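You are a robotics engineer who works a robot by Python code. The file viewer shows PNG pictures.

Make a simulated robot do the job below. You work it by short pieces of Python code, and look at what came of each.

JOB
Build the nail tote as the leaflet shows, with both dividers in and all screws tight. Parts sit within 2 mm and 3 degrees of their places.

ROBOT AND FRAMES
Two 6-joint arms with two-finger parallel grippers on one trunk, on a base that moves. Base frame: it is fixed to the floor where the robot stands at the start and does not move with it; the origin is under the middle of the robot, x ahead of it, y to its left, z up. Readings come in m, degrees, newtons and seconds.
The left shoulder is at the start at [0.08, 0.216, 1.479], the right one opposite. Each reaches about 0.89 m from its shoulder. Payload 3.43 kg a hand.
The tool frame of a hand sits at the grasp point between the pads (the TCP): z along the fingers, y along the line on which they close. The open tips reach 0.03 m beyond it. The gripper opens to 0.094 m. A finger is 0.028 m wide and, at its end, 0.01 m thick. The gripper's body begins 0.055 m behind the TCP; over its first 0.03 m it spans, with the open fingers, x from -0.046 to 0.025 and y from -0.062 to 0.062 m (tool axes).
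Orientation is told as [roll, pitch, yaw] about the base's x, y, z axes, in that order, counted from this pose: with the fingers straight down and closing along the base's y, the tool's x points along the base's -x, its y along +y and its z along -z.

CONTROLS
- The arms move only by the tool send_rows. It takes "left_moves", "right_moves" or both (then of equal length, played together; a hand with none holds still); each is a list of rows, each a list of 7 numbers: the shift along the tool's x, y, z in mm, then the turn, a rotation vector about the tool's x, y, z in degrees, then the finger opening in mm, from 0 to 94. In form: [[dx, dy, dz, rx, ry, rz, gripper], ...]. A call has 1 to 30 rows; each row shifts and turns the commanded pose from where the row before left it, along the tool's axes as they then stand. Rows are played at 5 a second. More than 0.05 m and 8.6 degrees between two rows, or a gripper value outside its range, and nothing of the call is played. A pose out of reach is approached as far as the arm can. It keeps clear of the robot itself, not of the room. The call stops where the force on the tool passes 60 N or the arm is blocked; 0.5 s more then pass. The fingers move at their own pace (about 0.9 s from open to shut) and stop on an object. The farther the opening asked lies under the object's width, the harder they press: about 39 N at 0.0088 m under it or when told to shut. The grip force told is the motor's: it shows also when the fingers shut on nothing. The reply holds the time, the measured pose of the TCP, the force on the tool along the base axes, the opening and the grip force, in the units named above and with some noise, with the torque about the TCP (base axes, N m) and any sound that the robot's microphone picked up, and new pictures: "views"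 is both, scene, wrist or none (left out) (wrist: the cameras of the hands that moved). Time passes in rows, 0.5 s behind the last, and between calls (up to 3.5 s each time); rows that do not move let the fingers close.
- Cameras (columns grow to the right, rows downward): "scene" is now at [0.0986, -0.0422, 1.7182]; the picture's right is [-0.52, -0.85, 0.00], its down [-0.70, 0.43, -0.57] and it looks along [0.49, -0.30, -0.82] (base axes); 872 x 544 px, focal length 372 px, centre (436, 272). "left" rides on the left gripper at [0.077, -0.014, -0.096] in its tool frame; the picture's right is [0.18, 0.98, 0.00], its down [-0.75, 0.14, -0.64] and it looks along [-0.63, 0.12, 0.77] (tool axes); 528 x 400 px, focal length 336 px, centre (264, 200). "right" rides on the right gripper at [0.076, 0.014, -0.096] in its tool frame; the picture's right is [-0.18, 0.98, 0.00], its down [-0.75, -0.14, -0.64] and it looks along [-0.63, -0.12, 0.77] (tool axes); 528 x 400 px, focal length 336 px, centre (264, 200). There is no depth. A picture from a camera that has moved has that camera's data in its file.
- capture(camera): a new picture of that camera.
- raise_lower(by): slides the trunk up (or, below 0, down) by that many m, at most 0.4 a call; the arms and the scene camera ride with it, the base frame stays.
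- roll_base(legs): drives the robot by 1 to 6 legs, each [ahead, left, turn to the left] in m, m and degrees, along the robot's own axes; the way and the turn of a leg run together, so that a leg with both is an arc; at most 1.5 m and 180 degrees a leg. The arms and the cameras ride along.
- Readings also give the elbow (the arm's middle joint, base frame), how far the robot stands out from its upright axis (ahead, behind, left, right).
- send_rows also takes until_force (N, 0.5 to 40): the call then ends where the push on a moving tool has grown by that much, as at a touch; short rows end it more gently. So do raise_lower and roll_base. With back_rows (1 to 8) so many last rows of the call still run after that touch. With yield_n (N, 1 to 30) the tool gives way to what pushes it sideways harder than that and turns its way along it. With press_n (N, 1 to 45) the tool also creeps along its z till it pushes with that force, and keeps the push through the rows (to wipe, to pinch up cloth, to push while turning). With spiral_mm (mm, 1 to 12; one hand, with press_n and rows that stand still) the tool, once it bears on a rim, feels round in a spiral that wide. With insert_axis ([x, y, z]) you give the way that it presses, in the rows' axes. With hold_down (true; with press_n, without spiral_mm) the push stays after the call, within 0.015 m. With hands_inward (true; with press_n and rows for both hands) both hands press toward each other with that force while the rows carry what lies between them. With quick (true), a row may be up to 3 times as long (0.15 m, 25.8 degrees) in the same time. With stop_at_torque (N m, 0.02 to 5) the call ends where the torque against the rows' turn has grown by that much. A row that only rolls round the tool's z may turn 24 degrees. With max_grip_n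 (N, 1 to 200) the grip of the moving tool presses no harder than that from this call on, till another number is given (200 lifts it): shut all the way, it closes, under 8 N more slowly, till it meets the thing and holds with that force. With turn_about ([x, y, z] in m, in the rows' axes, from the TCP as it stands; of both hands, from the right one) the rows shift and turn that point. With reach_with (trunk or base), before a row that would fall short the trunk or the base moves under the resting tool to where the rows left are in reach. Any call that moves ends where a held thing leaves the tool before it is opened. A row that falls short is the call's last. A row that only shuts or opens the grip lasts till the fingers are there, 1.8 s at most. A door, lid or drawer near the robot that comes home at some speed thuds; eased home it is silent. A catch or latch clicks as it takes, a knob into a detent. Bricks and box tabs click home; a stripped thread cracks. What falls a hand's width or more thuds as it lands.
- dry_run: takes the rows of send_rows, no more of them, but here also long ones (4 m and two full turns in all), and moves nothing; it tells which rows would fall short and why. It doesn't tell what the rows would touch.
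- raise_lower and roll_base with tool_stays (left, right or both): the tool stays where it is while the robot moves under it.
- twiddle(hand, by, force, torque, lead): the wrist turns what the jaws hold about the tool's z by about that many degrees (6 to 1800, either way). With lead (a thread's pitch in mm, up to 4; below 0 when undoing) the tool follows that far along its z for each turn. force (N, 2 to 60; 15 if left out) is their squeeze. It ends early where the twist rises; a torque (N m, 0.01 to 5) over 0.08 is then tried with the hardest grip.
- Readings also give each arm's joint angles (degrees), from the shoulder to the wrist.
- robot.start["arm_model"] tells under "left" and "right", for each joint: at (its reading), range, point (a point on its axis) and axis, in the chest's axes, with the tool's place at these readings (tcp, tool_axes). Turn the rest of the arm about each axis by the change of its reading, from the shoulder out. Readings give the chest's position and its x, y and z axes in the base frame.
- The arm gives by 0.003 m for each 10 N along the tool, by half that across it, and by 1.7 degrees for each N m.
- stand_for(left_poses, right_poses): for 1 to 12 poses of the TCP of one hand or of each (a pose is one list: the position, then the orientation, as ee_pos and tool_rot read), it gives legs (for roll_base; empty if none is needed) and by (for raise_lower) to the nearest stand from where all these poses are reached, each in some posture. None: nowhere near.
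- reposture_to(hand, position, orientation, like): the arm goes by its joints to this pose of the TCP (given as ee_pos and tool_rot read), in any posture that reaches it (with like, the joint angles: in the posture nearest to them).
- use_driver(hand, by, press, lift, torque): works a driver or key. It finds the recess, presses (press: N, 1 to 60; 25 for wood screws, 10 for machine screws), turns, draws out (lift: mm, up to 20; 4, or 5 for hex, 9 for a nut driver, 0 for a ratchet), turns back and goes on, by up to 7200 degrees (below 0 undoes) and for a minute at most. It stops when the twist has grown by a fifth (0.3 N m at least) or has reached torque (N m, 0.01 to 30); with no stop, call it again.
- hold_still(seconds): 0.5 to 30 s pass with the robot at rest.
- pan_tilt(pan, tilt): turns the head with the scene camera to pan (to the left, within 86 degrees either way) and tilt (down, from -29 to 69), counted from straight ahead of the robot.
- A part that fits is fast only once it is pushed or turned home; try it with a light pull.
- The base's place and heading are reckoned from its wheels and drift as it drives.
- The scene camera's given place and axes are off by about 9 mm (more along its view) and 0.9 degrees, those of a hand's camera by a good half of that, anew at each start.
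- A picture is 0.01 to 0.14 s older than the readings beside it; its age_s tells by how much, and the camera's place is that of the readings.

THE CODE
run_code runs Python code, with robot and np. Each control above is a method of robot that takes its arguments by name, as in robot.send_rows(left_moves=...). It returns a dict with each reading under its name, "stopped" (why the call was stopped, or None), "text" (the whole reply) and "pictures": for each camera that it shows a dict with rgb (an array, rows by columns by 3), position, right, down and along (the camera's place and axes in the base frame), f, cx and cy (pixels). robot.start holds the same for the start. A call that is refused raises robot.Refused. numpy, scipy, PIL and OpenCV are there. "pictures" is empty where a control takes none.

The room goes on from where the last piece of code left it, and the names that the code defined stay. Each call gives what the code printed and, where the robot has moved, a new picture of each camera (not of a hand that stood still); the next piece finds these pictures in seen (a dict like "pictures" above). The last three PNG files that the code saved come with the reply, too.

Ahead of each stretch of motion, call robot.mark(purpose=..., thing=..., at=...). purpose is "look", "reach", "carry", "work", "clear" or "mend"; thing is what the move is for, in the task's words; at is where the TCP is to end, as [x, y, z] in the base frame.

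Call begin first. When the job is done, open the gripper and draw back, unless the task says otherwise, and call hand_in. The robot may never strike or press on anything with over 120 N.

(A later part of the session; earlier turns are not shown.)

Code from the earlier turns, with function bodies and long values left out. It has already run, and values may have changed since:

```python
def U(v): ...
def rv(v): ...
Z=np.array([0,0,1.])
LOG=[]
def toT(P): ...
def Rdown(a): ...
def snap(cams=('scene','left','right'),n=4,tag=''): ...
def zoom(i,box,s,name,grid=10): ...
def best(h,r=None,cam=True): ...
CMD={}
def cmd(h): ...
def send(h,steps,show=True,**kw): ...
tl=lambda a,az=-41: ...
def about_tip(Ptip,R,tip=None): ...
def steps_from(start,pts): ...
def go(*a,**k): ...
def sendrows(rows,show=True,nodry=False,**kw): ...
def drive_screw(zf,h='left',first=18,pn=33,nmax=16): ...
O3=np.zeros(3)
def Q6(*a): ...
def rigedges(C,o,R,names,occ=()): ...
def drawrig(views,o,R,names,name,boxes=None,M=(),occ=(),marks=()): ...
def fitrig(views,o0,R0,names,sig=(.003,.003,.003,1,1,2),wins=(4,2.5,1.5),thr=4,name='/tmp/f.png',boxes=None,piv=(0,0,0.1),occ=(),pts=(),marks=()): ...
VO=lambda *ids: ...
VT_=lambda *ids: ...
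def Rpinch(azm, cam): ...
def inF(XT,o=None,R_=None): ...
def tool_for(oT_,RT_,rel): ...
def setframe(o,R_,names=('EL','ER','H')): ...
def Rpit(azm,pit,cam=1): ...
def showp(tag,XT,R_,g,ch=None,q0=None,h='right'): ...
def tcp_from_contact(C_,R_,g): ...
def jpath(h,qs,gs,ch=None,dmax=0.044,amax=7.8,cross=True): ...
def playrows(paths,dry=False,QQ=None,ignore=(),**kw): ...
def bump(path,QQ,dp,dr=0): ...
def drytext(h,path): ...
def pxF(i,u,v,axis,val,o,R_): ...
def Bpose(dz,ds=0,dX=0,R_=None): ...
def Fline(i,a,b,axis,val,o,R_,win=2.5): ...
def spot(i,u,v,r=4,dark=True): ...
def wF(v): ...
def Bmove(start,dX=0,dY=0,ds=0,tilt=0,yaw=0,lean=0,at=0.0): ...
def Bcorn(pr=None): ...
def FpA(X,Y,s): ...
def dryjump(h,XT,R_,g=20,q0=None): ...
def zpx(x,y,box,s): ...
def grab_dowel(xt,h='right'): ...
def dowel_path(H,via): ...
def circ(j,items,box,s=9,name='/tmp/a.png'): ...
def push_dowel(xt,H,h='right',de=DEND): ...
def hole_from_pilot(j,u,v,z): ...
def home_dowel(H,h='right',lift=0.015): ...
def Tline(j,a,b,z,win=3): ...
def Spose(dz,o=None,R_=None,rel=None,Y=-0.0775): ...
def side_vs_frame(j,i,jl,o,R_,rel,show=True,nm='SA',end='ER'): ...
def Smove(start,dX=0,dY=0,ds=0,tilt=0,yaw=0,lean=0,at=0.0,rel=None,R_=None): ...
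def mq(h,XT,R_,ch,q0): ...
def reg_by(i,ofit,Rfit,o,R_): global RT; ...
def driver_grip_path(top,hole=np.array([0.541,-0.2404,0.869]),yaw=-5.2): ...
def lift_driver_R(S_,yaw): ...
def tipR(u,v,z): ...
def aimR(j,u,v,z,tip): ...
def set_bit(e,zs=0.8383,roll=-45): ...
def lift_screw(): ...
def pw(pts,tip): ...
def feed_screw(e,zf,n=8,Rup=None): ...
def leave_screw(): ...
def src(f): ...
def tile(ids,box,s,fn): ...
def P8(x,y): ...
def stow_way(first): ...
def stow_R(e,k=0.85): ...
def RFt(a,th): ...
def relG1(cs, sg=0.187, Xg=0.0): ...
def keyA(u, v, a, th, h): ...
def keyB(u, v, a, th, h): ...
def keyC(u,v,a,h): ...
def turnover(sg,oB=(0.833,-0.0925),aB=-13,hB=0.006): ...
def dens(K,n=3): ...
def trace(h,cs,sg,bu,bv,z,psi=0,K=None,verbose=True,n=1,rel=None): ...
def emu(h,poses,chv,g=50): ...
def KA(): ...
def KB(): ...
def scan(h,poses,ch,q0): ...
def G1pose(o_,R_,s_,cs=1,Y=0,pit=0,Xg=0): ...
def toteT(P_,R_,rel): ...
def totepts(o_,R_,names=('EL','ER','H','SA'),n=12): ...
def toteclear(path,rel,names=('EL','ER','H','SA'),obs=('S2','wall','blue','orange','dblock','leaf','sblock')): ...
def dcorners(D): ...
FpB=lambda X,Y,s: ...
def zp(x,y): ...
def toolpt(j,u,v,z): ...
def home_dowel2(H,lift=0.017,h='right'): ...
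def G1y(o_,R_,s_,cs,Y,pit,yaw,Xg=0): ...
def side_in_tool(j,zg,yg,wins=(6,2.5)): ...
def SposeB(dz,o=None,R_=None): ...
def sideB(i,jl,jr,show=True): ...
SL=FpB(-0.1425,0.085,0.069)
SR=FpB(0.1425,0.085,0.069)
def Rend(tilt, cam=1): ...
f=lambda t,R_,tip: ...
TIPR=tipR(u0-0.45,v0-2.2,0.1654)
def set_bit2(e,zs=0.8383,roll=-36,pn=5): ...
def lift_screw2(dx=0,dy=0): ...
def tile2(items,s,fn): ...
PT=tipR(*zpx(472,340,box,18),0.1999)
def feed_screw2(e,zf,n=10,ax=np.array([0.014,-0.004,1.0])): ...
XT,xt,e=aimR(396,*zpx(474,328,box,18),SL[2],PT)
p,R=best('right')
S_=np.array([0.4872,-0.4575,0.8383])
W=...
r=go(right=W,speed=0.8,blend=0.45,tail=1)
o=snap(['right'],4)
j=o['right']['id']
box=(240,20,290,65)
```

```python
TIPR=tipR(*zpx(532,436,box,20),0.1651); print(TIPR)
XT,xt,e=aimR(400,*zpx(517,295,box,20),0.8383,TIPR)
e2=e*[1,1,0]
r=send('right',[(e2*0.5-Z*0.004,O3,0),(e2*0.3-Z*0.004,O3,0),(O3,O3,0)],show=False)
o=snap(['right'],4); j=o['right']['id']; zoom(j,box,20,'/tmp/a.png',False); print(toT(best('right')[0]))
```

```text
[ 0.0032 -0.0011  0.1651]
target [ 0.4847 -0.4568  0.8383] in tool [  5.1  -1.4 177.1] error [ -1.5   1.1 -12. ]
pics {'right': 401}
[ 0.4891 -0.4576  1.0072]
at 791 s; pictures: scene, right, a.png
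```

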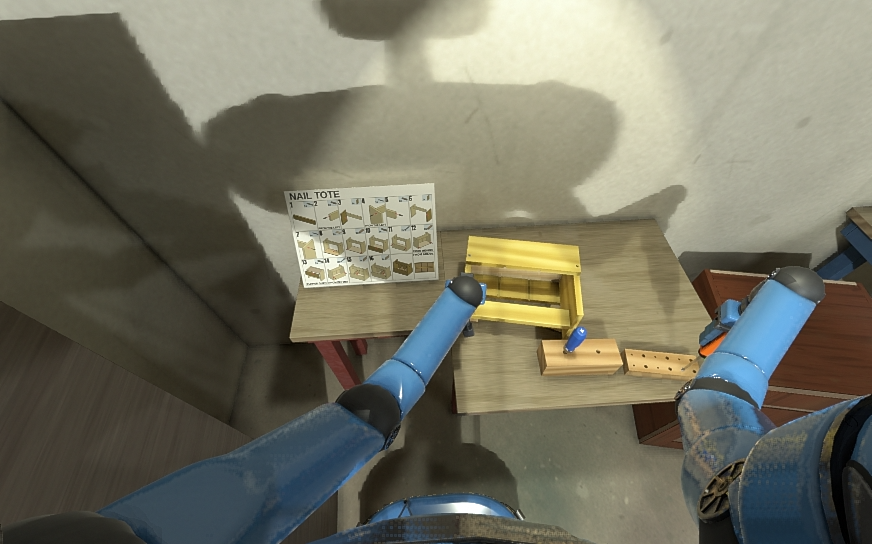

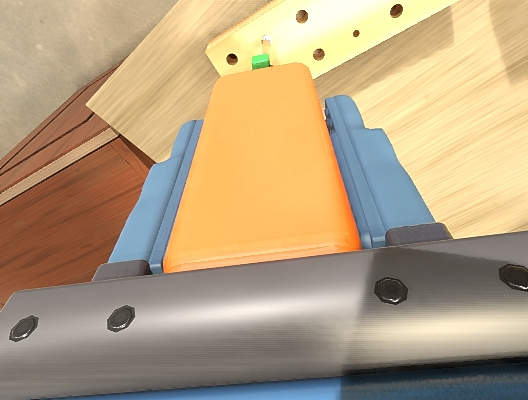

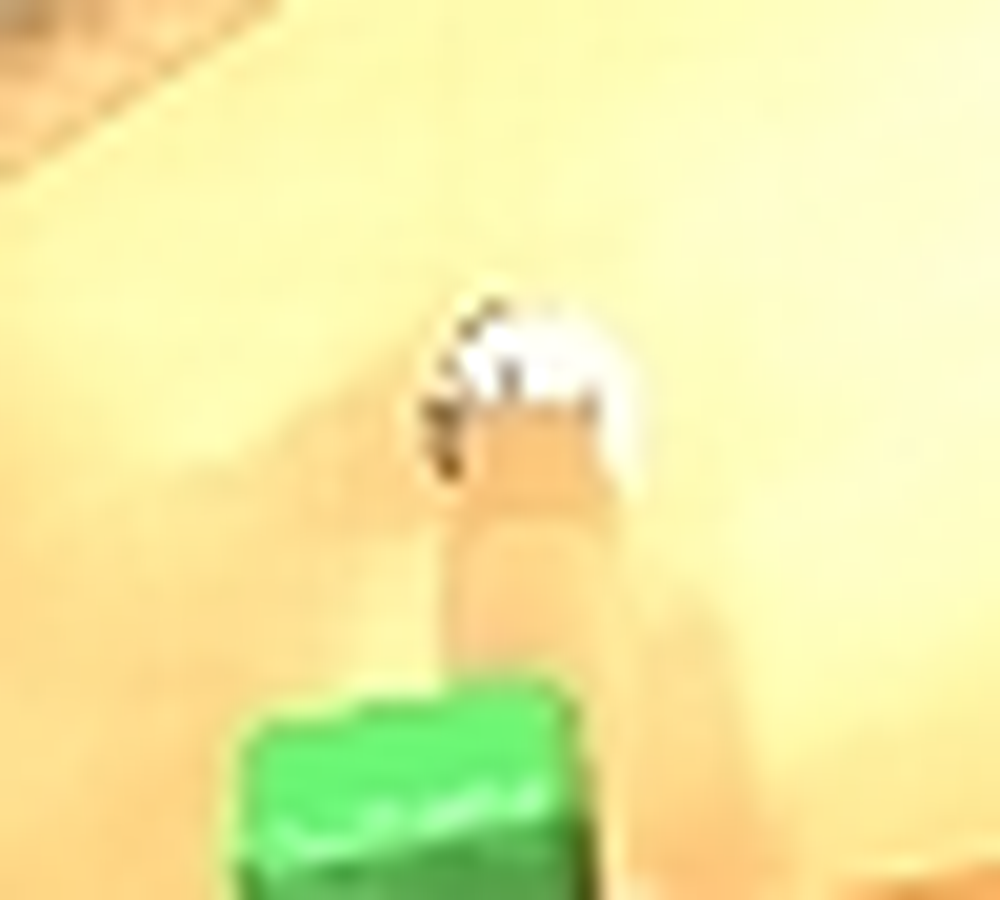

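```python
p,R=cmd('right')
r=set_bit2(R@np.array([-0.0006,-0.0003,0]),roll=24)
o=snap(['right'],4); j=o['right']['id']; zoom(j,box,20,'/tmp/a.png',False)
```

```text
touch True 167.2 [-0.5, 0.1, -3.2]
after roll 164.3 [0.5, -0.1, 0.6] [0.03, 0.01, 0.01] None None yaw -53.90077329636503
pics {'right': 402}
at 794 s; pictures: scene, right, a.png
```

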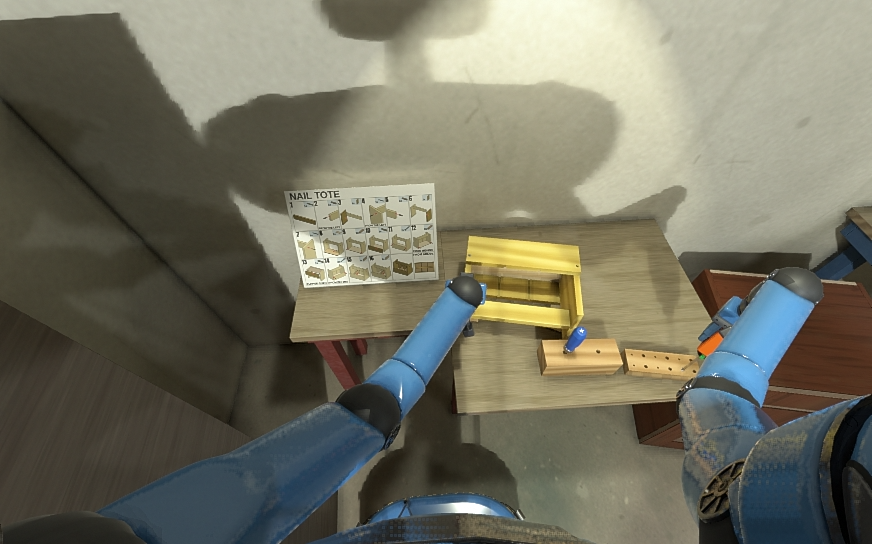

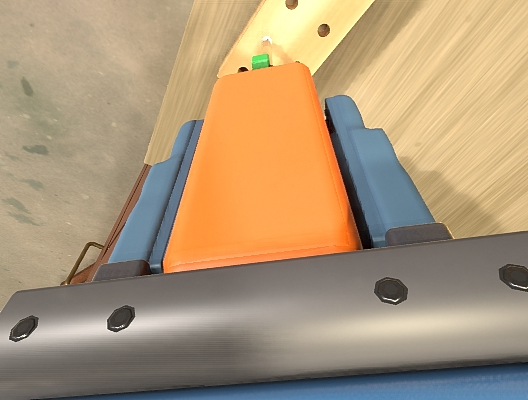

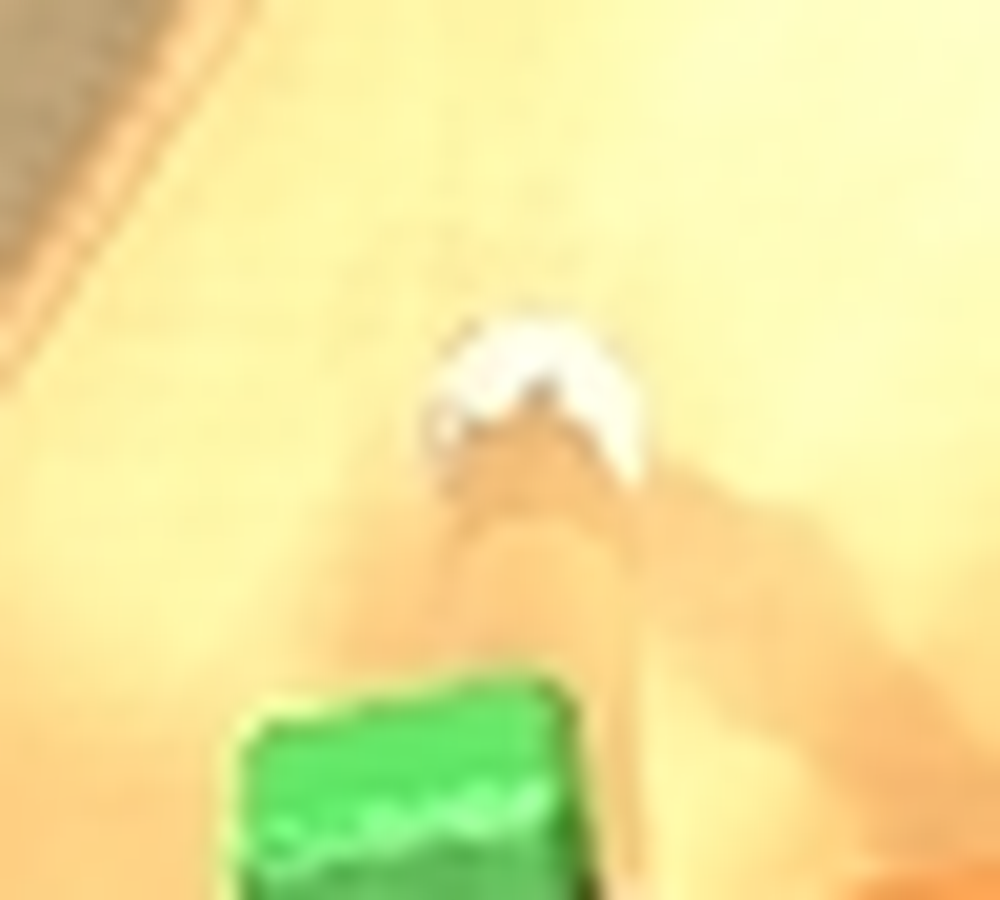

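```python
r=sendrows({'right':[[-0.5,0,0,0,0,0,0],[-0.5,0,0,0,0,0,0],[0,0,0,0,0,0,0]]},False,press_n=4)
p,R=best('right'); print(round((toT(p)[2]-0.8383)*1000,1),toT(p+R@TIPR),r['right_force'])
o=snap(['right'],4); j=o['right']['id']; zoom(j,box,20,'/tmp/a.png',False)
```

```text
164.8 [ 0.486  -0.4583  0.838 ] [0.4, -0.2, 0.8]
pics {'right': 403}
at 796 s; pictures: scene, a.png
```

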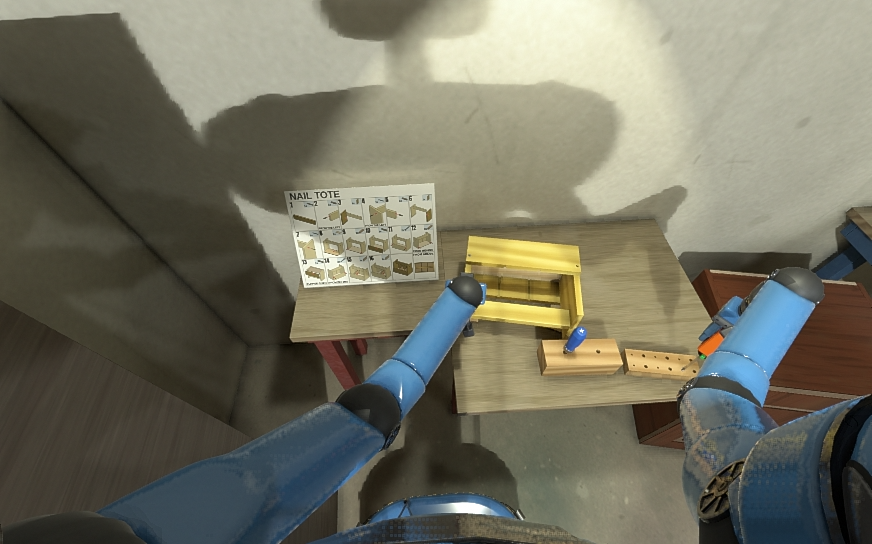

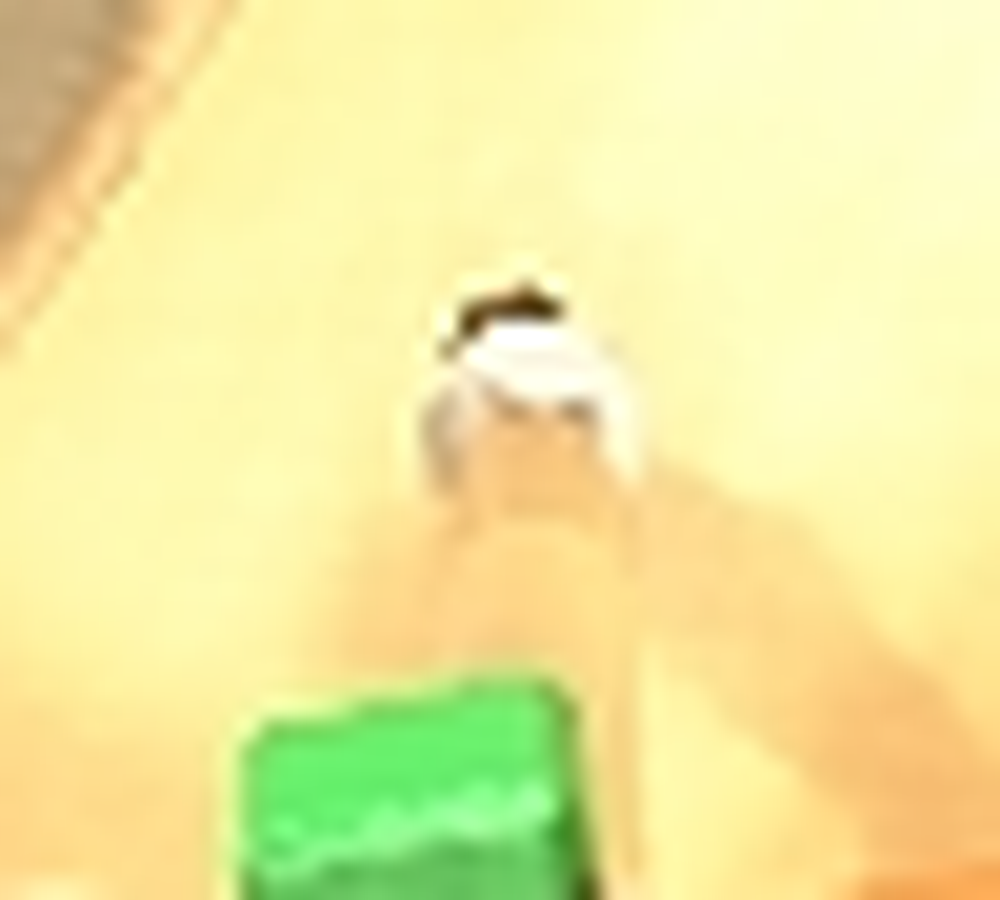

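```python
p,R=best('right')
robot.mark(purpose='carry',thing='screw',at=list(map(float,p+Z*0.044)))
r=send('right',[(Z*0.003+R@[0.0002,-0.0004,0],O3,0),(Z*0.004,O3,0),(Z*0.006,O3,0),(Z*0.007,O3,0)],show=False); CMD.pop('right',None); print(r['right_force'],toT(best('right')[0]))
o=snap(['right'],4); j=o['right']['id']; box=(240,10,290,65); zoom(j,box,18,'/tmp/a.png',False)
```

```text
[0.1, 0.7, -2.9] [ 0.4887 -0.4597  1.0222]
pics {'right': 404}
at 797 s; pictures: scene, right, a.png
```

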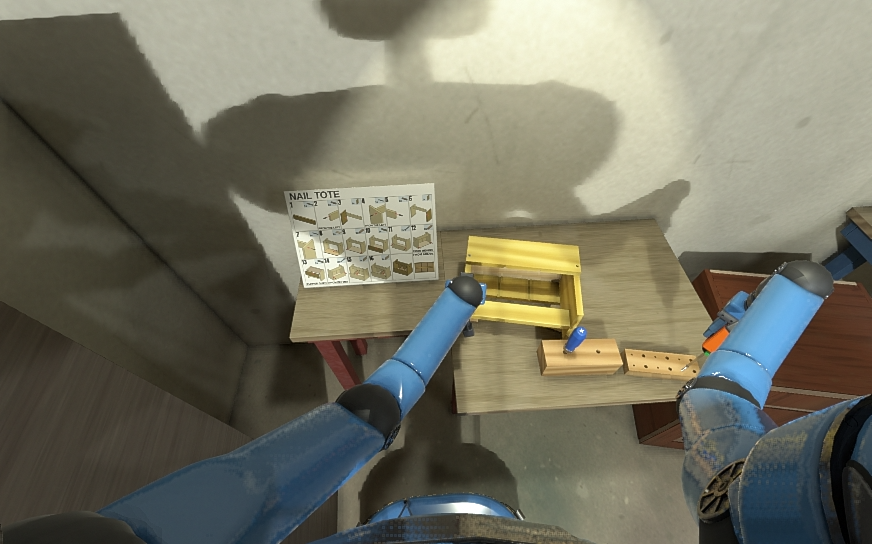

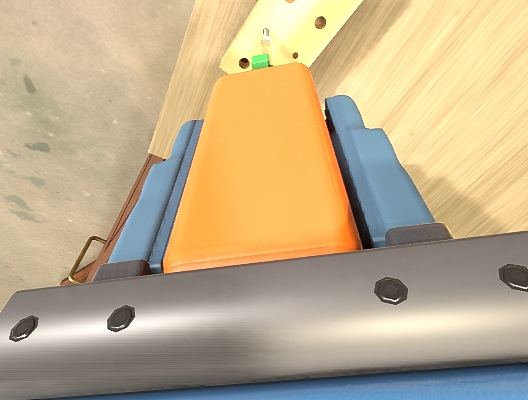

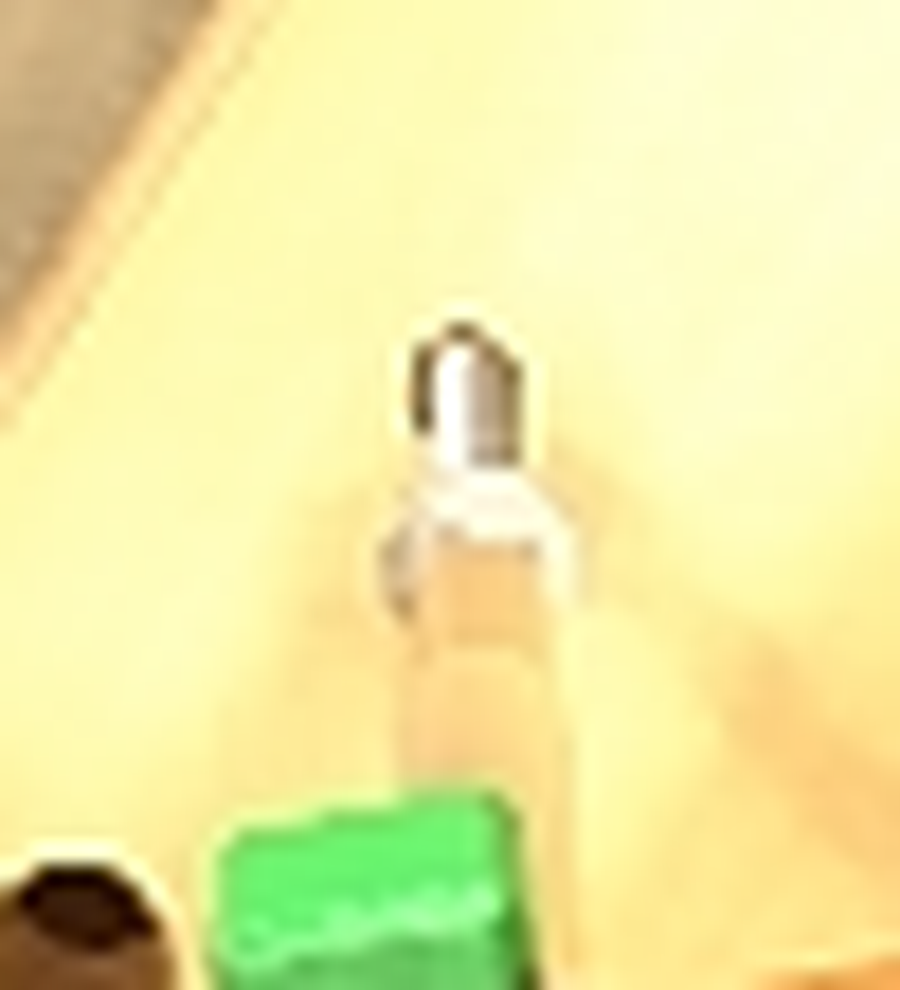

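```python
r=send('right',[(Z*0.008,O3,0),(Z*0.012,O3,0)],show=False)
W=pw([((0.505,-0.456,0.86),tl(1,-40)@Rdown(-50)),((0.61,-0.42,0.91),tl(3,-38)@Rdown(-38)),((0.712,-0.315,0.983),tl(4,-26)@Rdown(-22)),((0.731,-0.25,0.994),tl(1,-18)@Rdown(-15)),((0.7345,-0.2195,SR[2]+0.009),Rdown(-12))],PT)
p=go(right=W,dry=True,speed=0.7,blend=0.45)
print([np.round(toT(P_+R_@PT),3).tolist() for P_,R_,g in p['right']])
robot.mark(purpose='carry',thing='screw',at=list(map(float,W[-1][0])))
r=go(right=W,speed=0.7,blend=0.45,tail=1)
o=snap(['right'],4); j=o['right']['id']
zoom(j,box,18,'/tmp/a.png',False)
```

```text
right rows 13 min margin 4.9 max step 3.0 end [  18.   54.    0.   56.   -0. -110.   -6.]
every row is in reach
[[0.5, -0.456, 0.855], [0.529, -0.448, 0.872], [0.559, -0.438, 0.886], [0.588, -0.427, 0.9], [0.616, -0.413, 0.914], [0.637, -0.392, 0.93], [0.658, -0.37, 0.945], [0.68, -0.348, 0.96], [0.701, -0.327, 0.975], [0.717, -0.299, 0.986], [0.726, -0.267, 0.991], [0.733, -0.234, 0.989], [0.735, -0.219, 0.985]]
right rows 13 min margin 4.9 max step 3.0 end [  18.   54.    0.   56.   -0. -110.   -6.]
t 800.4 stopped: None
  left [0.6974, -0.0709, 0.9559] [0.0, -34.8, -25.7] F [0.1, 0.0, 1.3]  T [0.0, -0.05, -0.08] w 0.0191 gf 38.9
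  right [0.6698, -0.377, 1.1839] [-0.1, -0.4, -26.0] F [-0.2, 0.7, -2.7]  T [-0.01, 0.01, -0.01] w 0.0461 gf 38.7
  > stops so far: 2, the hardest at 89 N
   right T [ 0.7387 -0.2195  1.1848] err mm [ 0.  -0.6 -0.3] deg 0.33
pics {'right': 405}
at 800 s; pictures: scene, right, a.png
```

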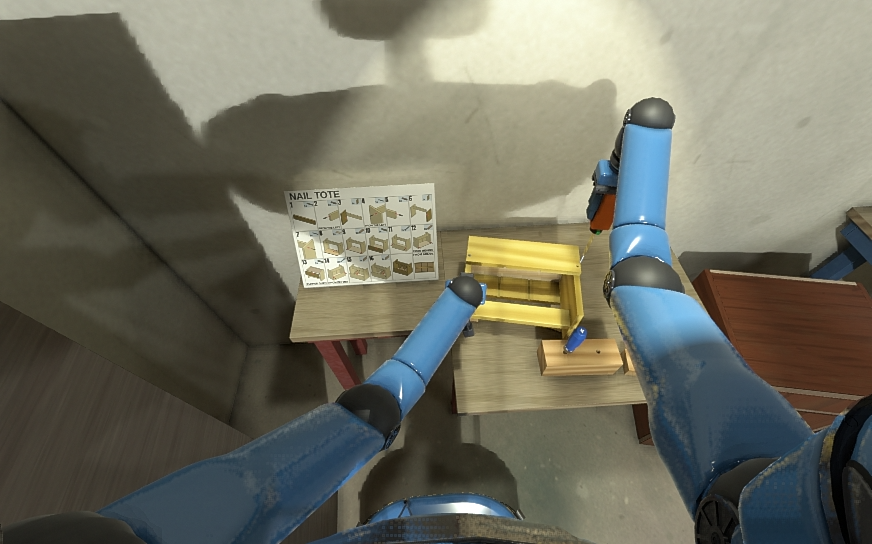

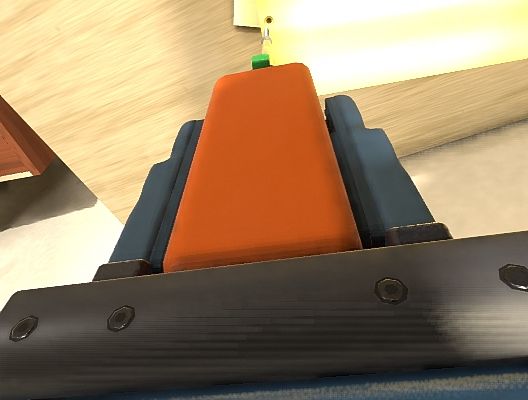

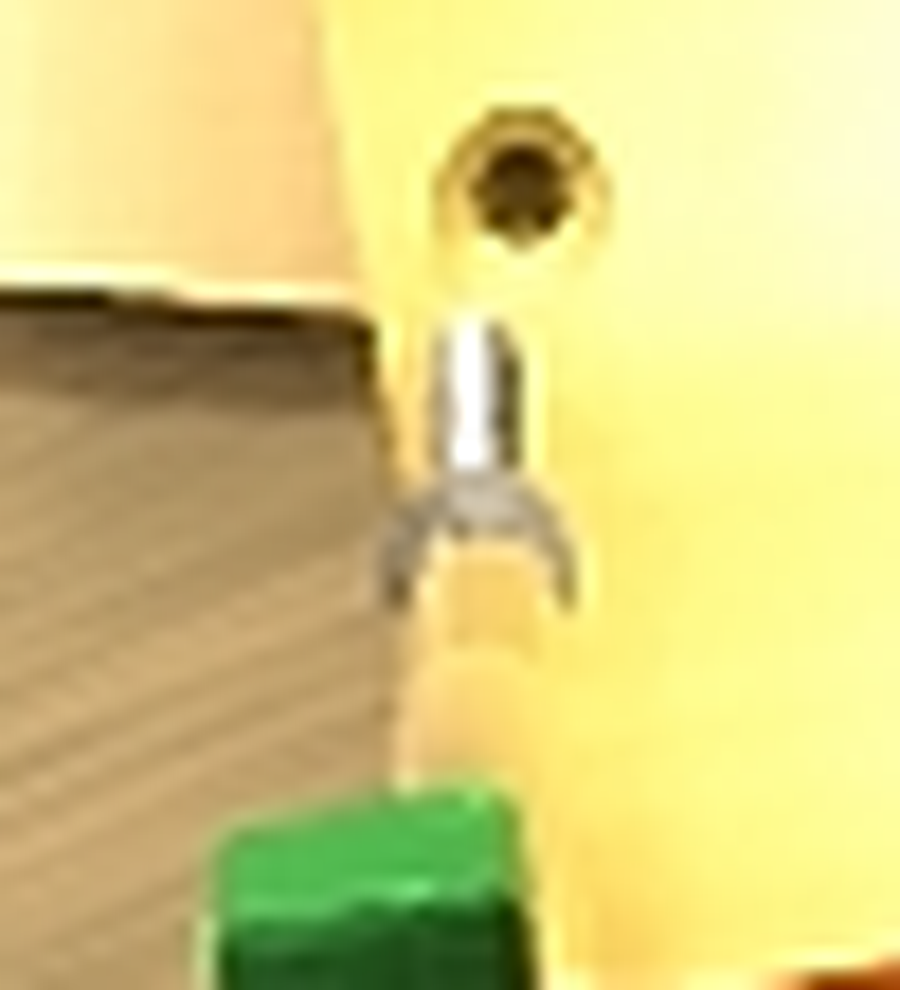

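```python
XT,xt,e=aimR(405,*zpx(522,202,box,18),SR[2],PT)
r=send('right',[(e*[0.85,0.85,0]*0.6-Z*0.002,O3,0),(e*[0.85,0.85,0]*0.4-Z*0.002,O3,0),(O3,O3,0)],show=False)
o=snap(['right'],4); j=o['right']['id']; print(toT(best('right')[0]))
zoom(j,box,18,'/tmp/a.png',False)
```

```text
target [ 0.7331 -0.2171  0.9762] in tool [  7.    1.4 209.2] error [-1.5  3.9 -9.3]
pics {'right': 406}
[ 0.7369 -0.2175  1.1816]
at 801 s; pictures: scene, right, a.png
```

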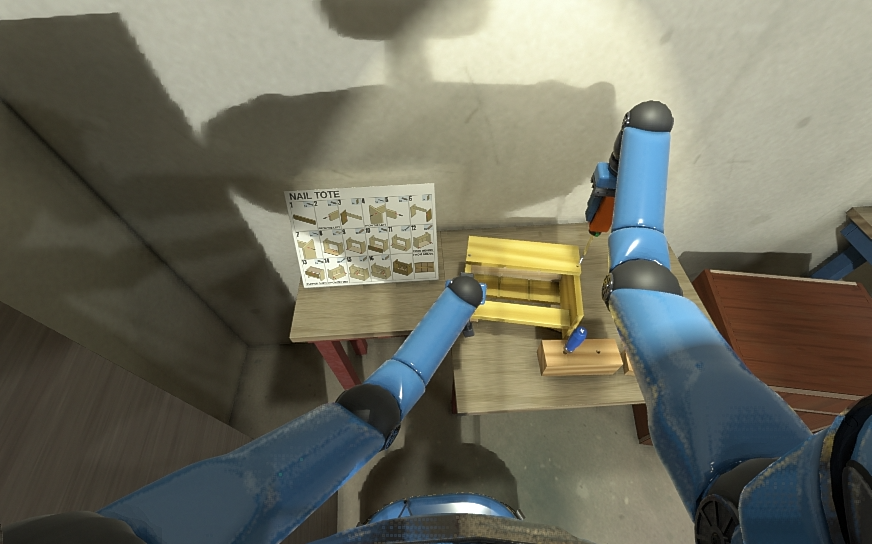

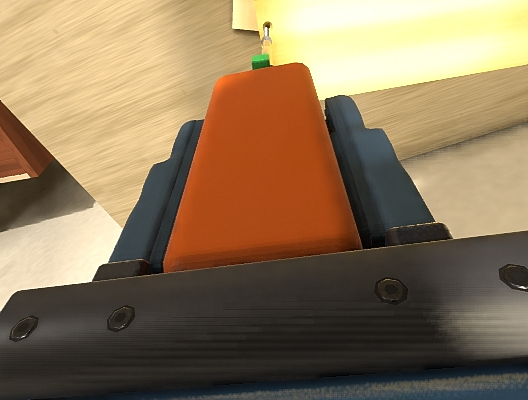

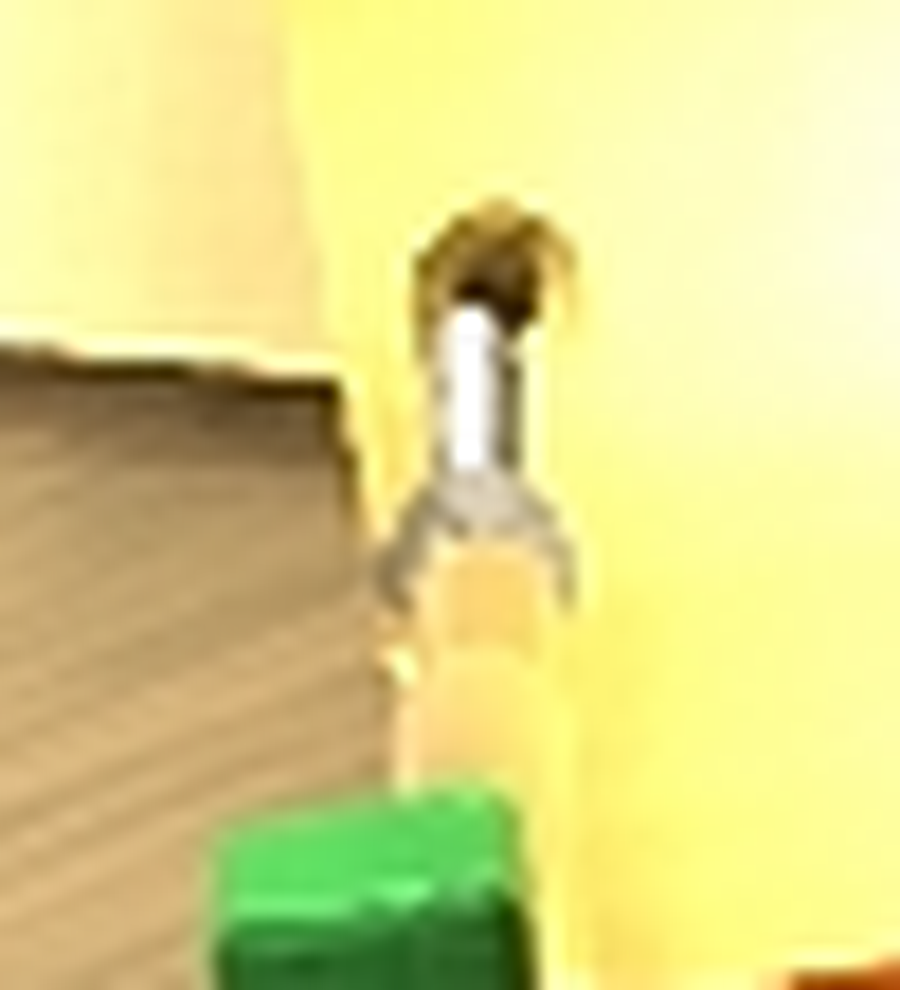

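```python
XT,xt,e=aimR(406,*zpx(496,296,box,18),SR[2],PT)
r=feed_screw2(e*0.9,SR[2],n=11)
o=snap(['right'],4); j=o['right']['id']; print(toT(best('right')[0]), r['left_force'])
zoom(j,box,18,'/tmp/a.png',False)
```

```text
target [ 0.7339 -0.2159  0.9762] in tool [  4.1  -0.3 205.6] error [ 0.3  1.1 -5.7]
stopped True above 180.1 lean [ 0.14 -0.09  0.  ] [0.1, 0.9, -2.7] [0.01, -0.01, 0.0]
pics {'right': 407}
[ 0.7352 -0.216   1.1563] [-0.5, -0.2, 0.7]
at 804 s; pictures: scene, right, a.png
```

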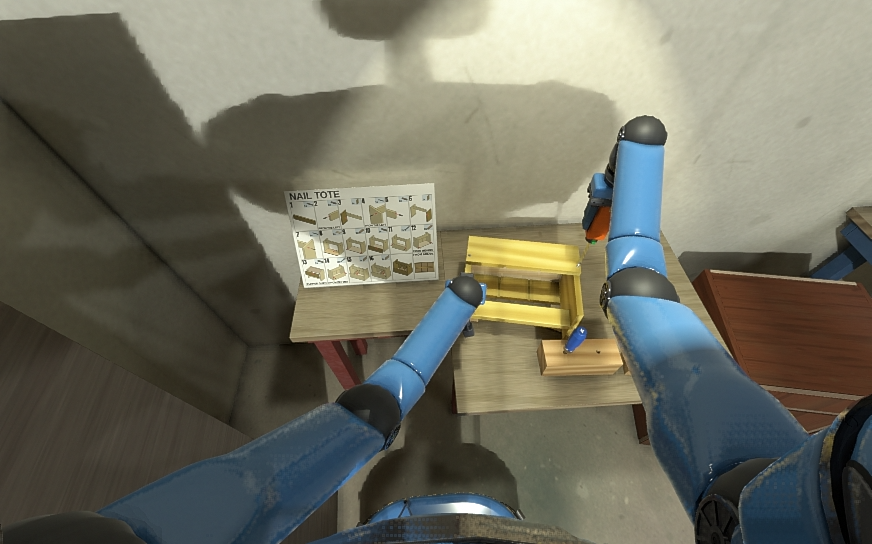

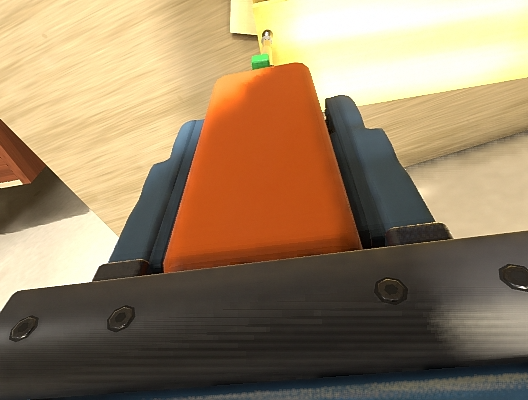

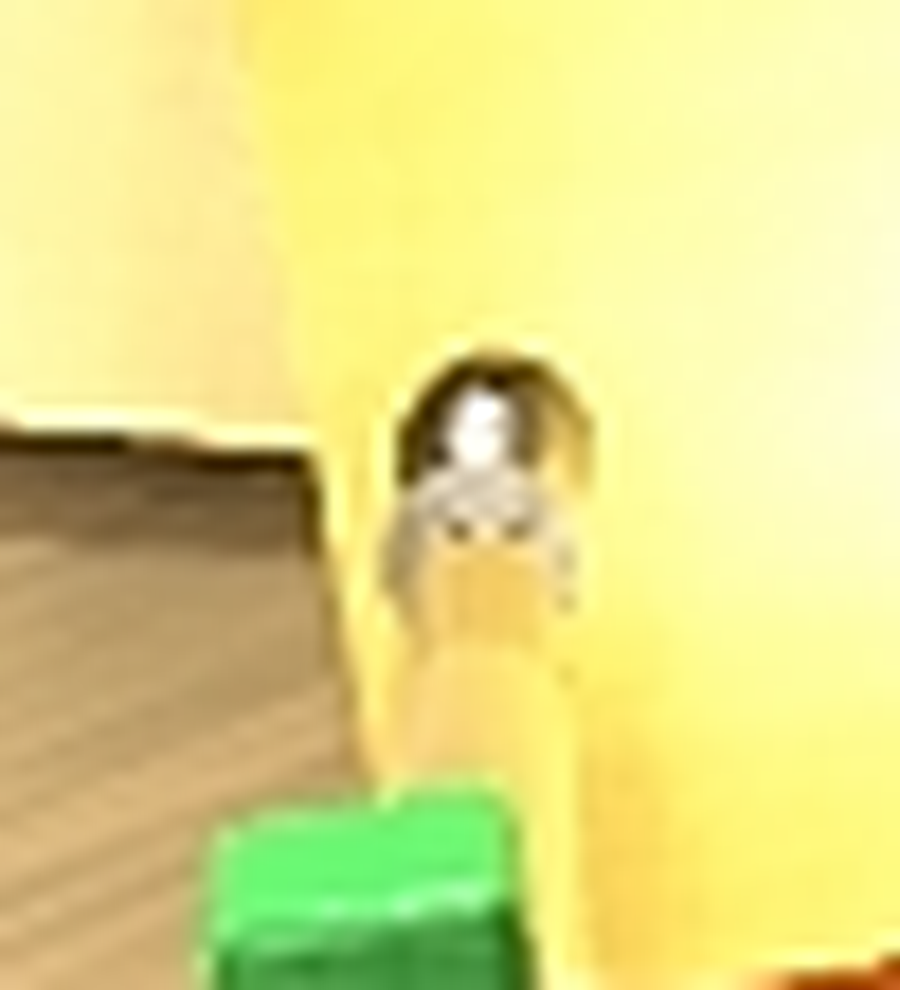

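```python
p,R=best('right')
r=send('right',[(R[:,1]*0.0005+R[:,0]*0.0003,O3,0)],show=False)
r=drive_screw(SR[2],h='right')
print(r['left_force'],r['left_wrist_torque'])
o=snap(['right'],4); j=o['right']['id']
zoom(j,box,18,'/tmp/a.png',False)
```

```text
808.3 above 167.6 [-2.2, -0.6, 24.6] [0.18, 0.4, 0.45] None None
809.6 above 163.1 [-1.9, 1.0, 26.1] [0.31, 0.38, 0.49] None None
810.7 above 162.0 [-2.6, 1.6, 29.9] [0.29, 0.45, 0.69] click None
[3.2, -5.3, -0.7] [0.05, 0.04, 0.15]
pics {'right': 408}
at 811 s; pictures: scene, right, a.png
```

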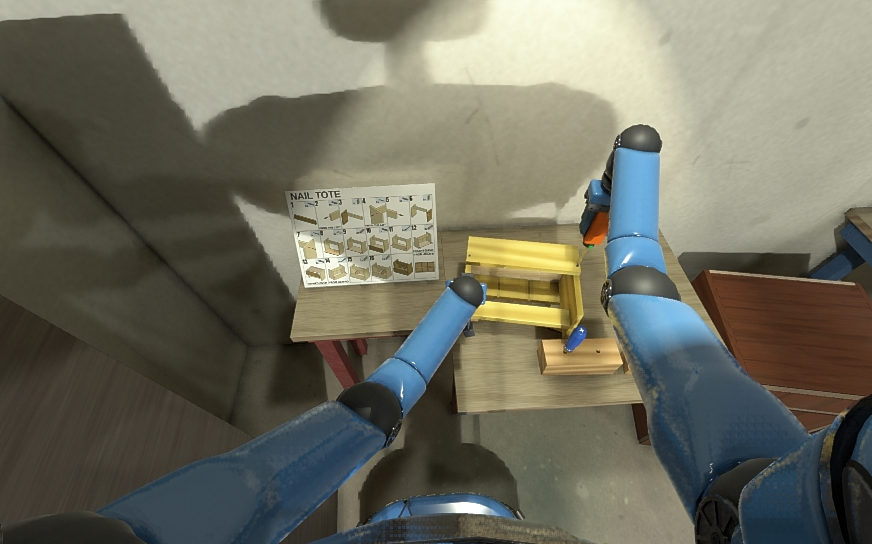

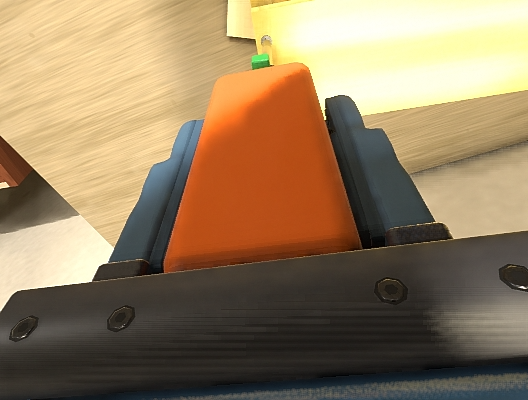

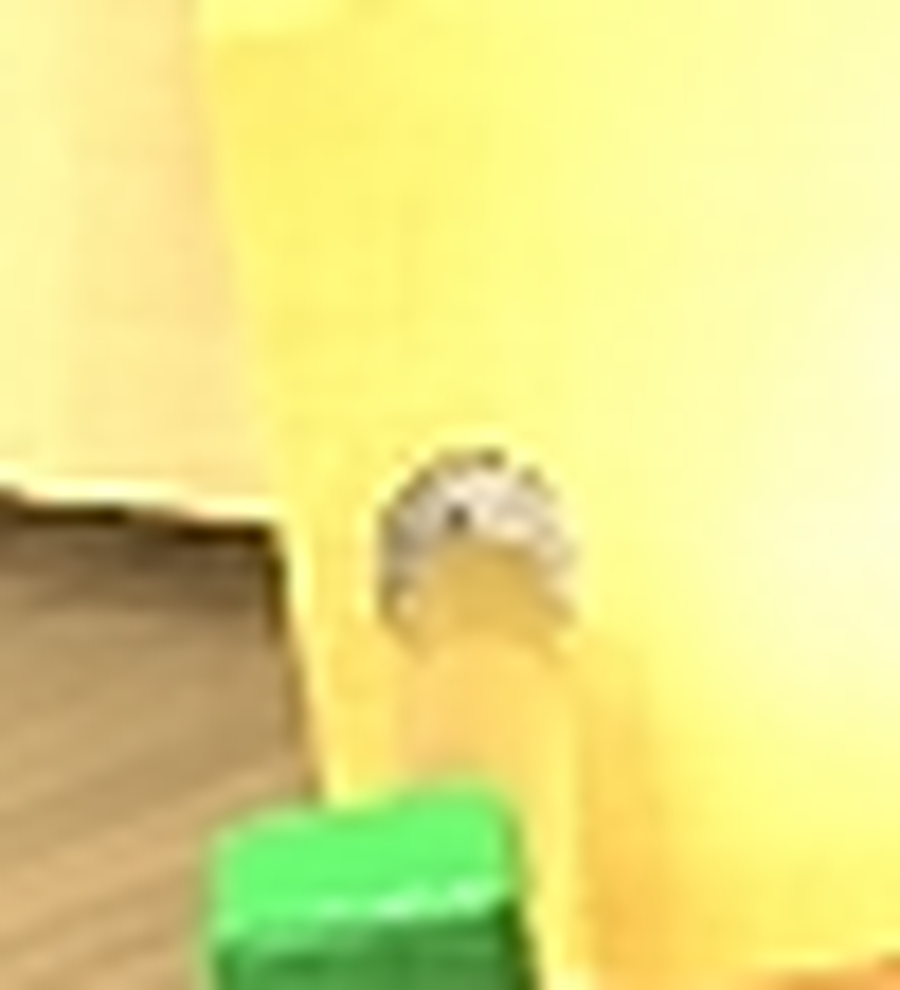

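```python
robot.mark(purpose='clear',thing='screw',at=list(map(float,best('right')[0]+Z*0.022)))
r=leave_screw()
o=snap(['right'],3); zoom(o['right']['id'],box,12,'/tmp/b.png',False)
HS=np.array([0.5385,-0.2425,0.869])
W=pw([((0.712,-0.275,0.992),tl(4,-22)@Rdown(-10)),((0.635,-0.295,0.945),tl(8,-28)@Rdown(-7)),((0.575,-0.272,0.905),tl(8,-28)@Rdown(-5)),((HS[0],HS[1],HS[2]+0.013),tl(5,-28)@Rdown(-5))],TIPR)
p=go(right=W,dry=True,speed=0.75,blend=0.5)
print([np.round(toT(P_+R_@TIPR),3).tolist() for P_,R_,g in p['right']])
robot.mark(purpose='carry',thing='electric screwdriver',at=list(map(float,W[-1][0])))
r=go(right=W,speed=0.75,blend=0.5,tail=1)
o=snap(['right'],4); j=o['right']['id']; zoom(j,(230,5,300,70),14,'/tmp/a.png',False)
```

```text
[0.5, -0.9, -2.8] [ 0.7351 -0.2166  1.16  ]
pics {'right': 409}
right rows 9 min margin 6.0 max step 8.2 end [  29.   13.    0.  101.    0. -109.  -24.]
every row is in reach
[[0.727, -0.234, 0.994], [0.713, -0.266, 0.991], [0.689, -0.281, 0.978], [0.662, -0.288, 0.961], [0.635, -0.292, 0.945], [0.607, -0.284, 0.927], [0.58, -0.273, 0.908], [0.551, -0.253, 0.89], [0.538, -0.242, 0.882]]
right rows 9 min margin 6.0 max step 8.2 end [  29.   13.    0.  101.    0. -109.  -24.]
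t 814.3 stopped: None
  left [0.6975, -0.0701, 0.9566] [-0.2, -34.9, -25.7] F [-1.2, 3.2, 1.5]  T [-0.06, -0.06, -0.03] w 0.0191 gf 39.1
  right [0.4634, -0.3408, 1.0465] [-2.1, -4.5, -19.0] F [-0.2, 0.4, -3.3]  T [0.01, -0.02, 0.01] w 0.0461 gf 38.5
  > stops so far: 2, the hardest at 89 N
   right T [ 0.5288 -0.2335  1.0468] err mm [0.  1.4 0.1] deg 0.36
pics {'right': 410}
at 814 s; pictures: scene, right, b.png, a.png
```

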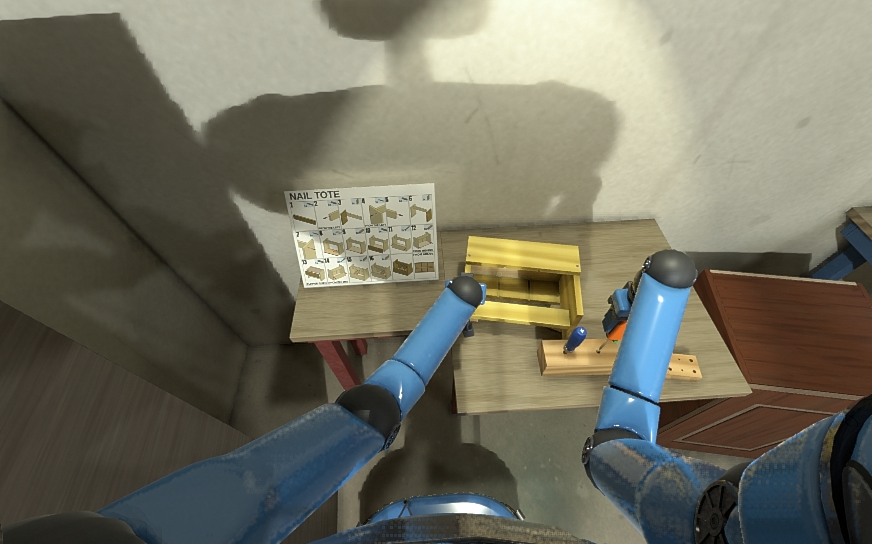

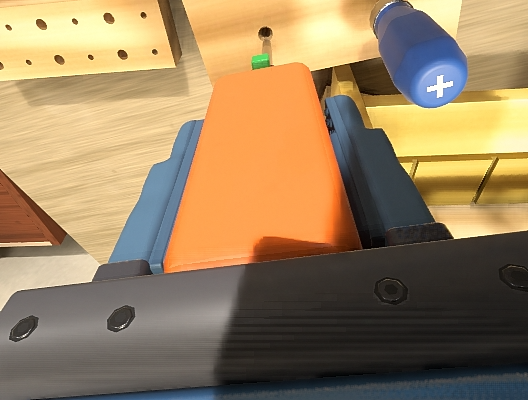

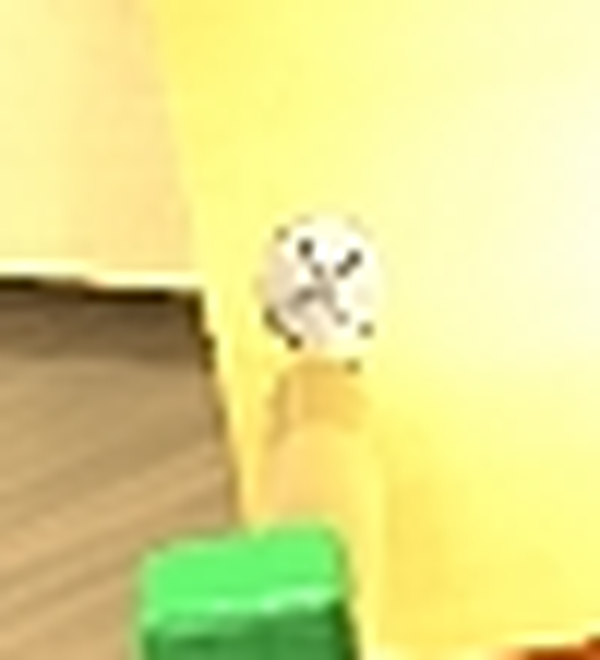

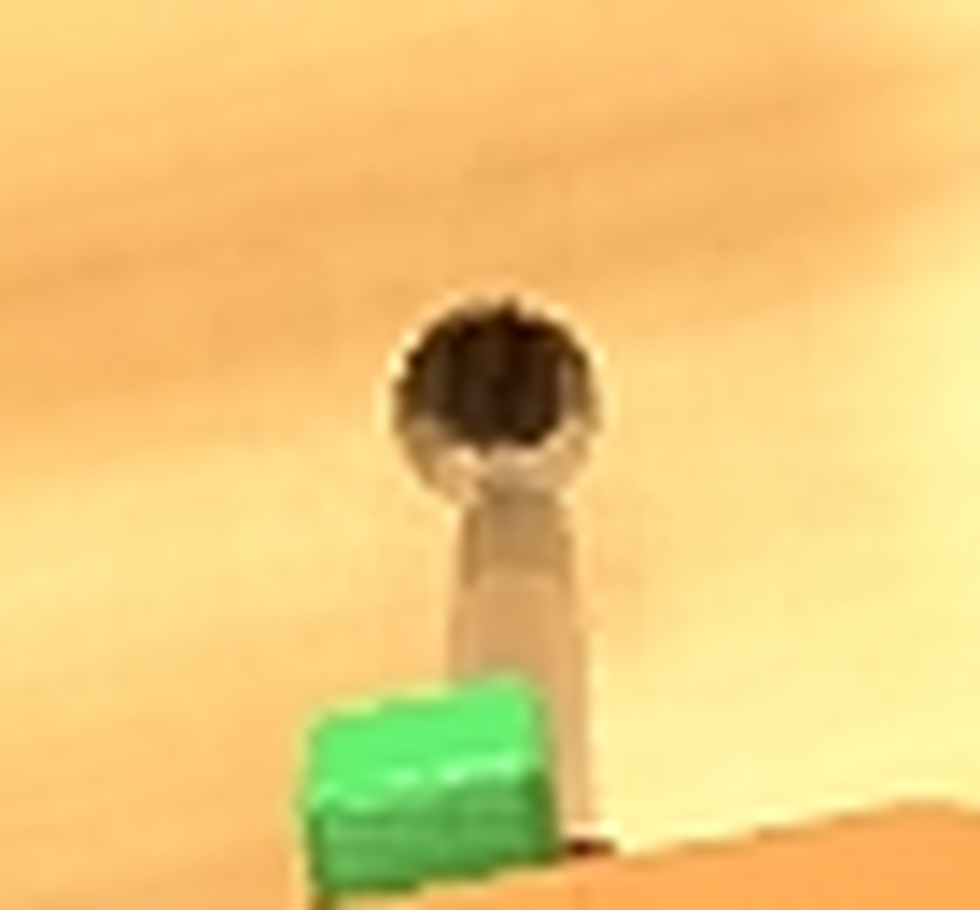

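```python
for l in LOG:
    if l.get('heard'): print(l['t'],l['heard'],'L',l['left_force'],l['left_wrist_torque'],l['left_grip_width'],'R',l['right_force'],l['right_wrist_torque'],l['right_grip_width'])
print(len(LOG))
```

```text
265.6 click L [-2.4, 2.2, 28.8] [0.37, 0.41, 0.8] 0.0462 R [4.6, -3.2, 0.2] [0.1, 0.08, -0.87] 0.022
397.0 click L [-1.0, 2.0, 29.9] [0.38, 0.15, 0.71] 0.0464 R [4.3, -2.6, -2.7] [0.02, -0.1, -0.12] 0.0219
594.2 click L [3.3, -2.9, 13.6] [-0.12, -0.11, 0.0] 0.0 R [-2.2, 1.0, 30.1] [-0.04, 0.27, 0.75] 0.0459
628.5 click L [5.4, -1.7, 12.8] [-0.08, -0.22, 0.01] 0.0 R [-1.9, -1.6, 29.5] [-0.26, 0.5, 0.72] 0.0459
784.8 click L [7.4, -2.9, -0.8] [0.01, 0.08, -0.17] 0.0191 R [-3.6, -1.2, 30.1] [0.06, 0.59, 0.72] 0.0461
810.7 click L [3.2, -5.3, -0.7] [0.05, 0.04, 0.15] 0.0191 R [-2.6, 1.6, 29.9] [0.29, 0.45, 0.69] 0.0461
327
at 814 s; pictures: none, as the robot has not moved
```

```python
XT,xt,e=aimR(410,*zpx(496,404,(230,5,300,70),14),0.869,TIPR)
t=stow_R(e)
```

```text
target [ 0.5369 -0.2421  0.869 ] in tool [  5.5  -1.6 178.3] error [ -1.5  -0.6 -13.3]
[np.float64(6.3), np.float64(7.4), np.float64(8.2), np.float64(9.1), np.float64(10.8), np.float64(13.4), np.float64(15.2), np.float64(16.6)]
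t 818.4 stopped: stopped in row 8 (right hand): the force on the tool changed by as much as was asked; the commanded pose now lies on the row's line, as far along as the tool got
  left [0.6975, -0.0703, 0.9565] [-0.1, -34.9, -25.6] F [-0.2, 1.0, 0.9]  T [-0.04, -0.03, -0.03] w 0.0191 gf 39.0
  right [0.4735, -0.3504, 0.9712] [-0.3, -0.1, -19.1] F [-0.5, 0.4, -1.9]  T [0.05, 0.09, -0.03] w 0.0461 gf 38.7
  > stops so far: 2, the hardest at 89 N
  > stopped in row 8 (right hand): the force on the tool changed by as much as was asked; the commanded pose now lies on the row's line, as far along as the tool got
tip [ 0.5368 -0.2428  0.8061]
at 818 s; pictures: scene, right
```

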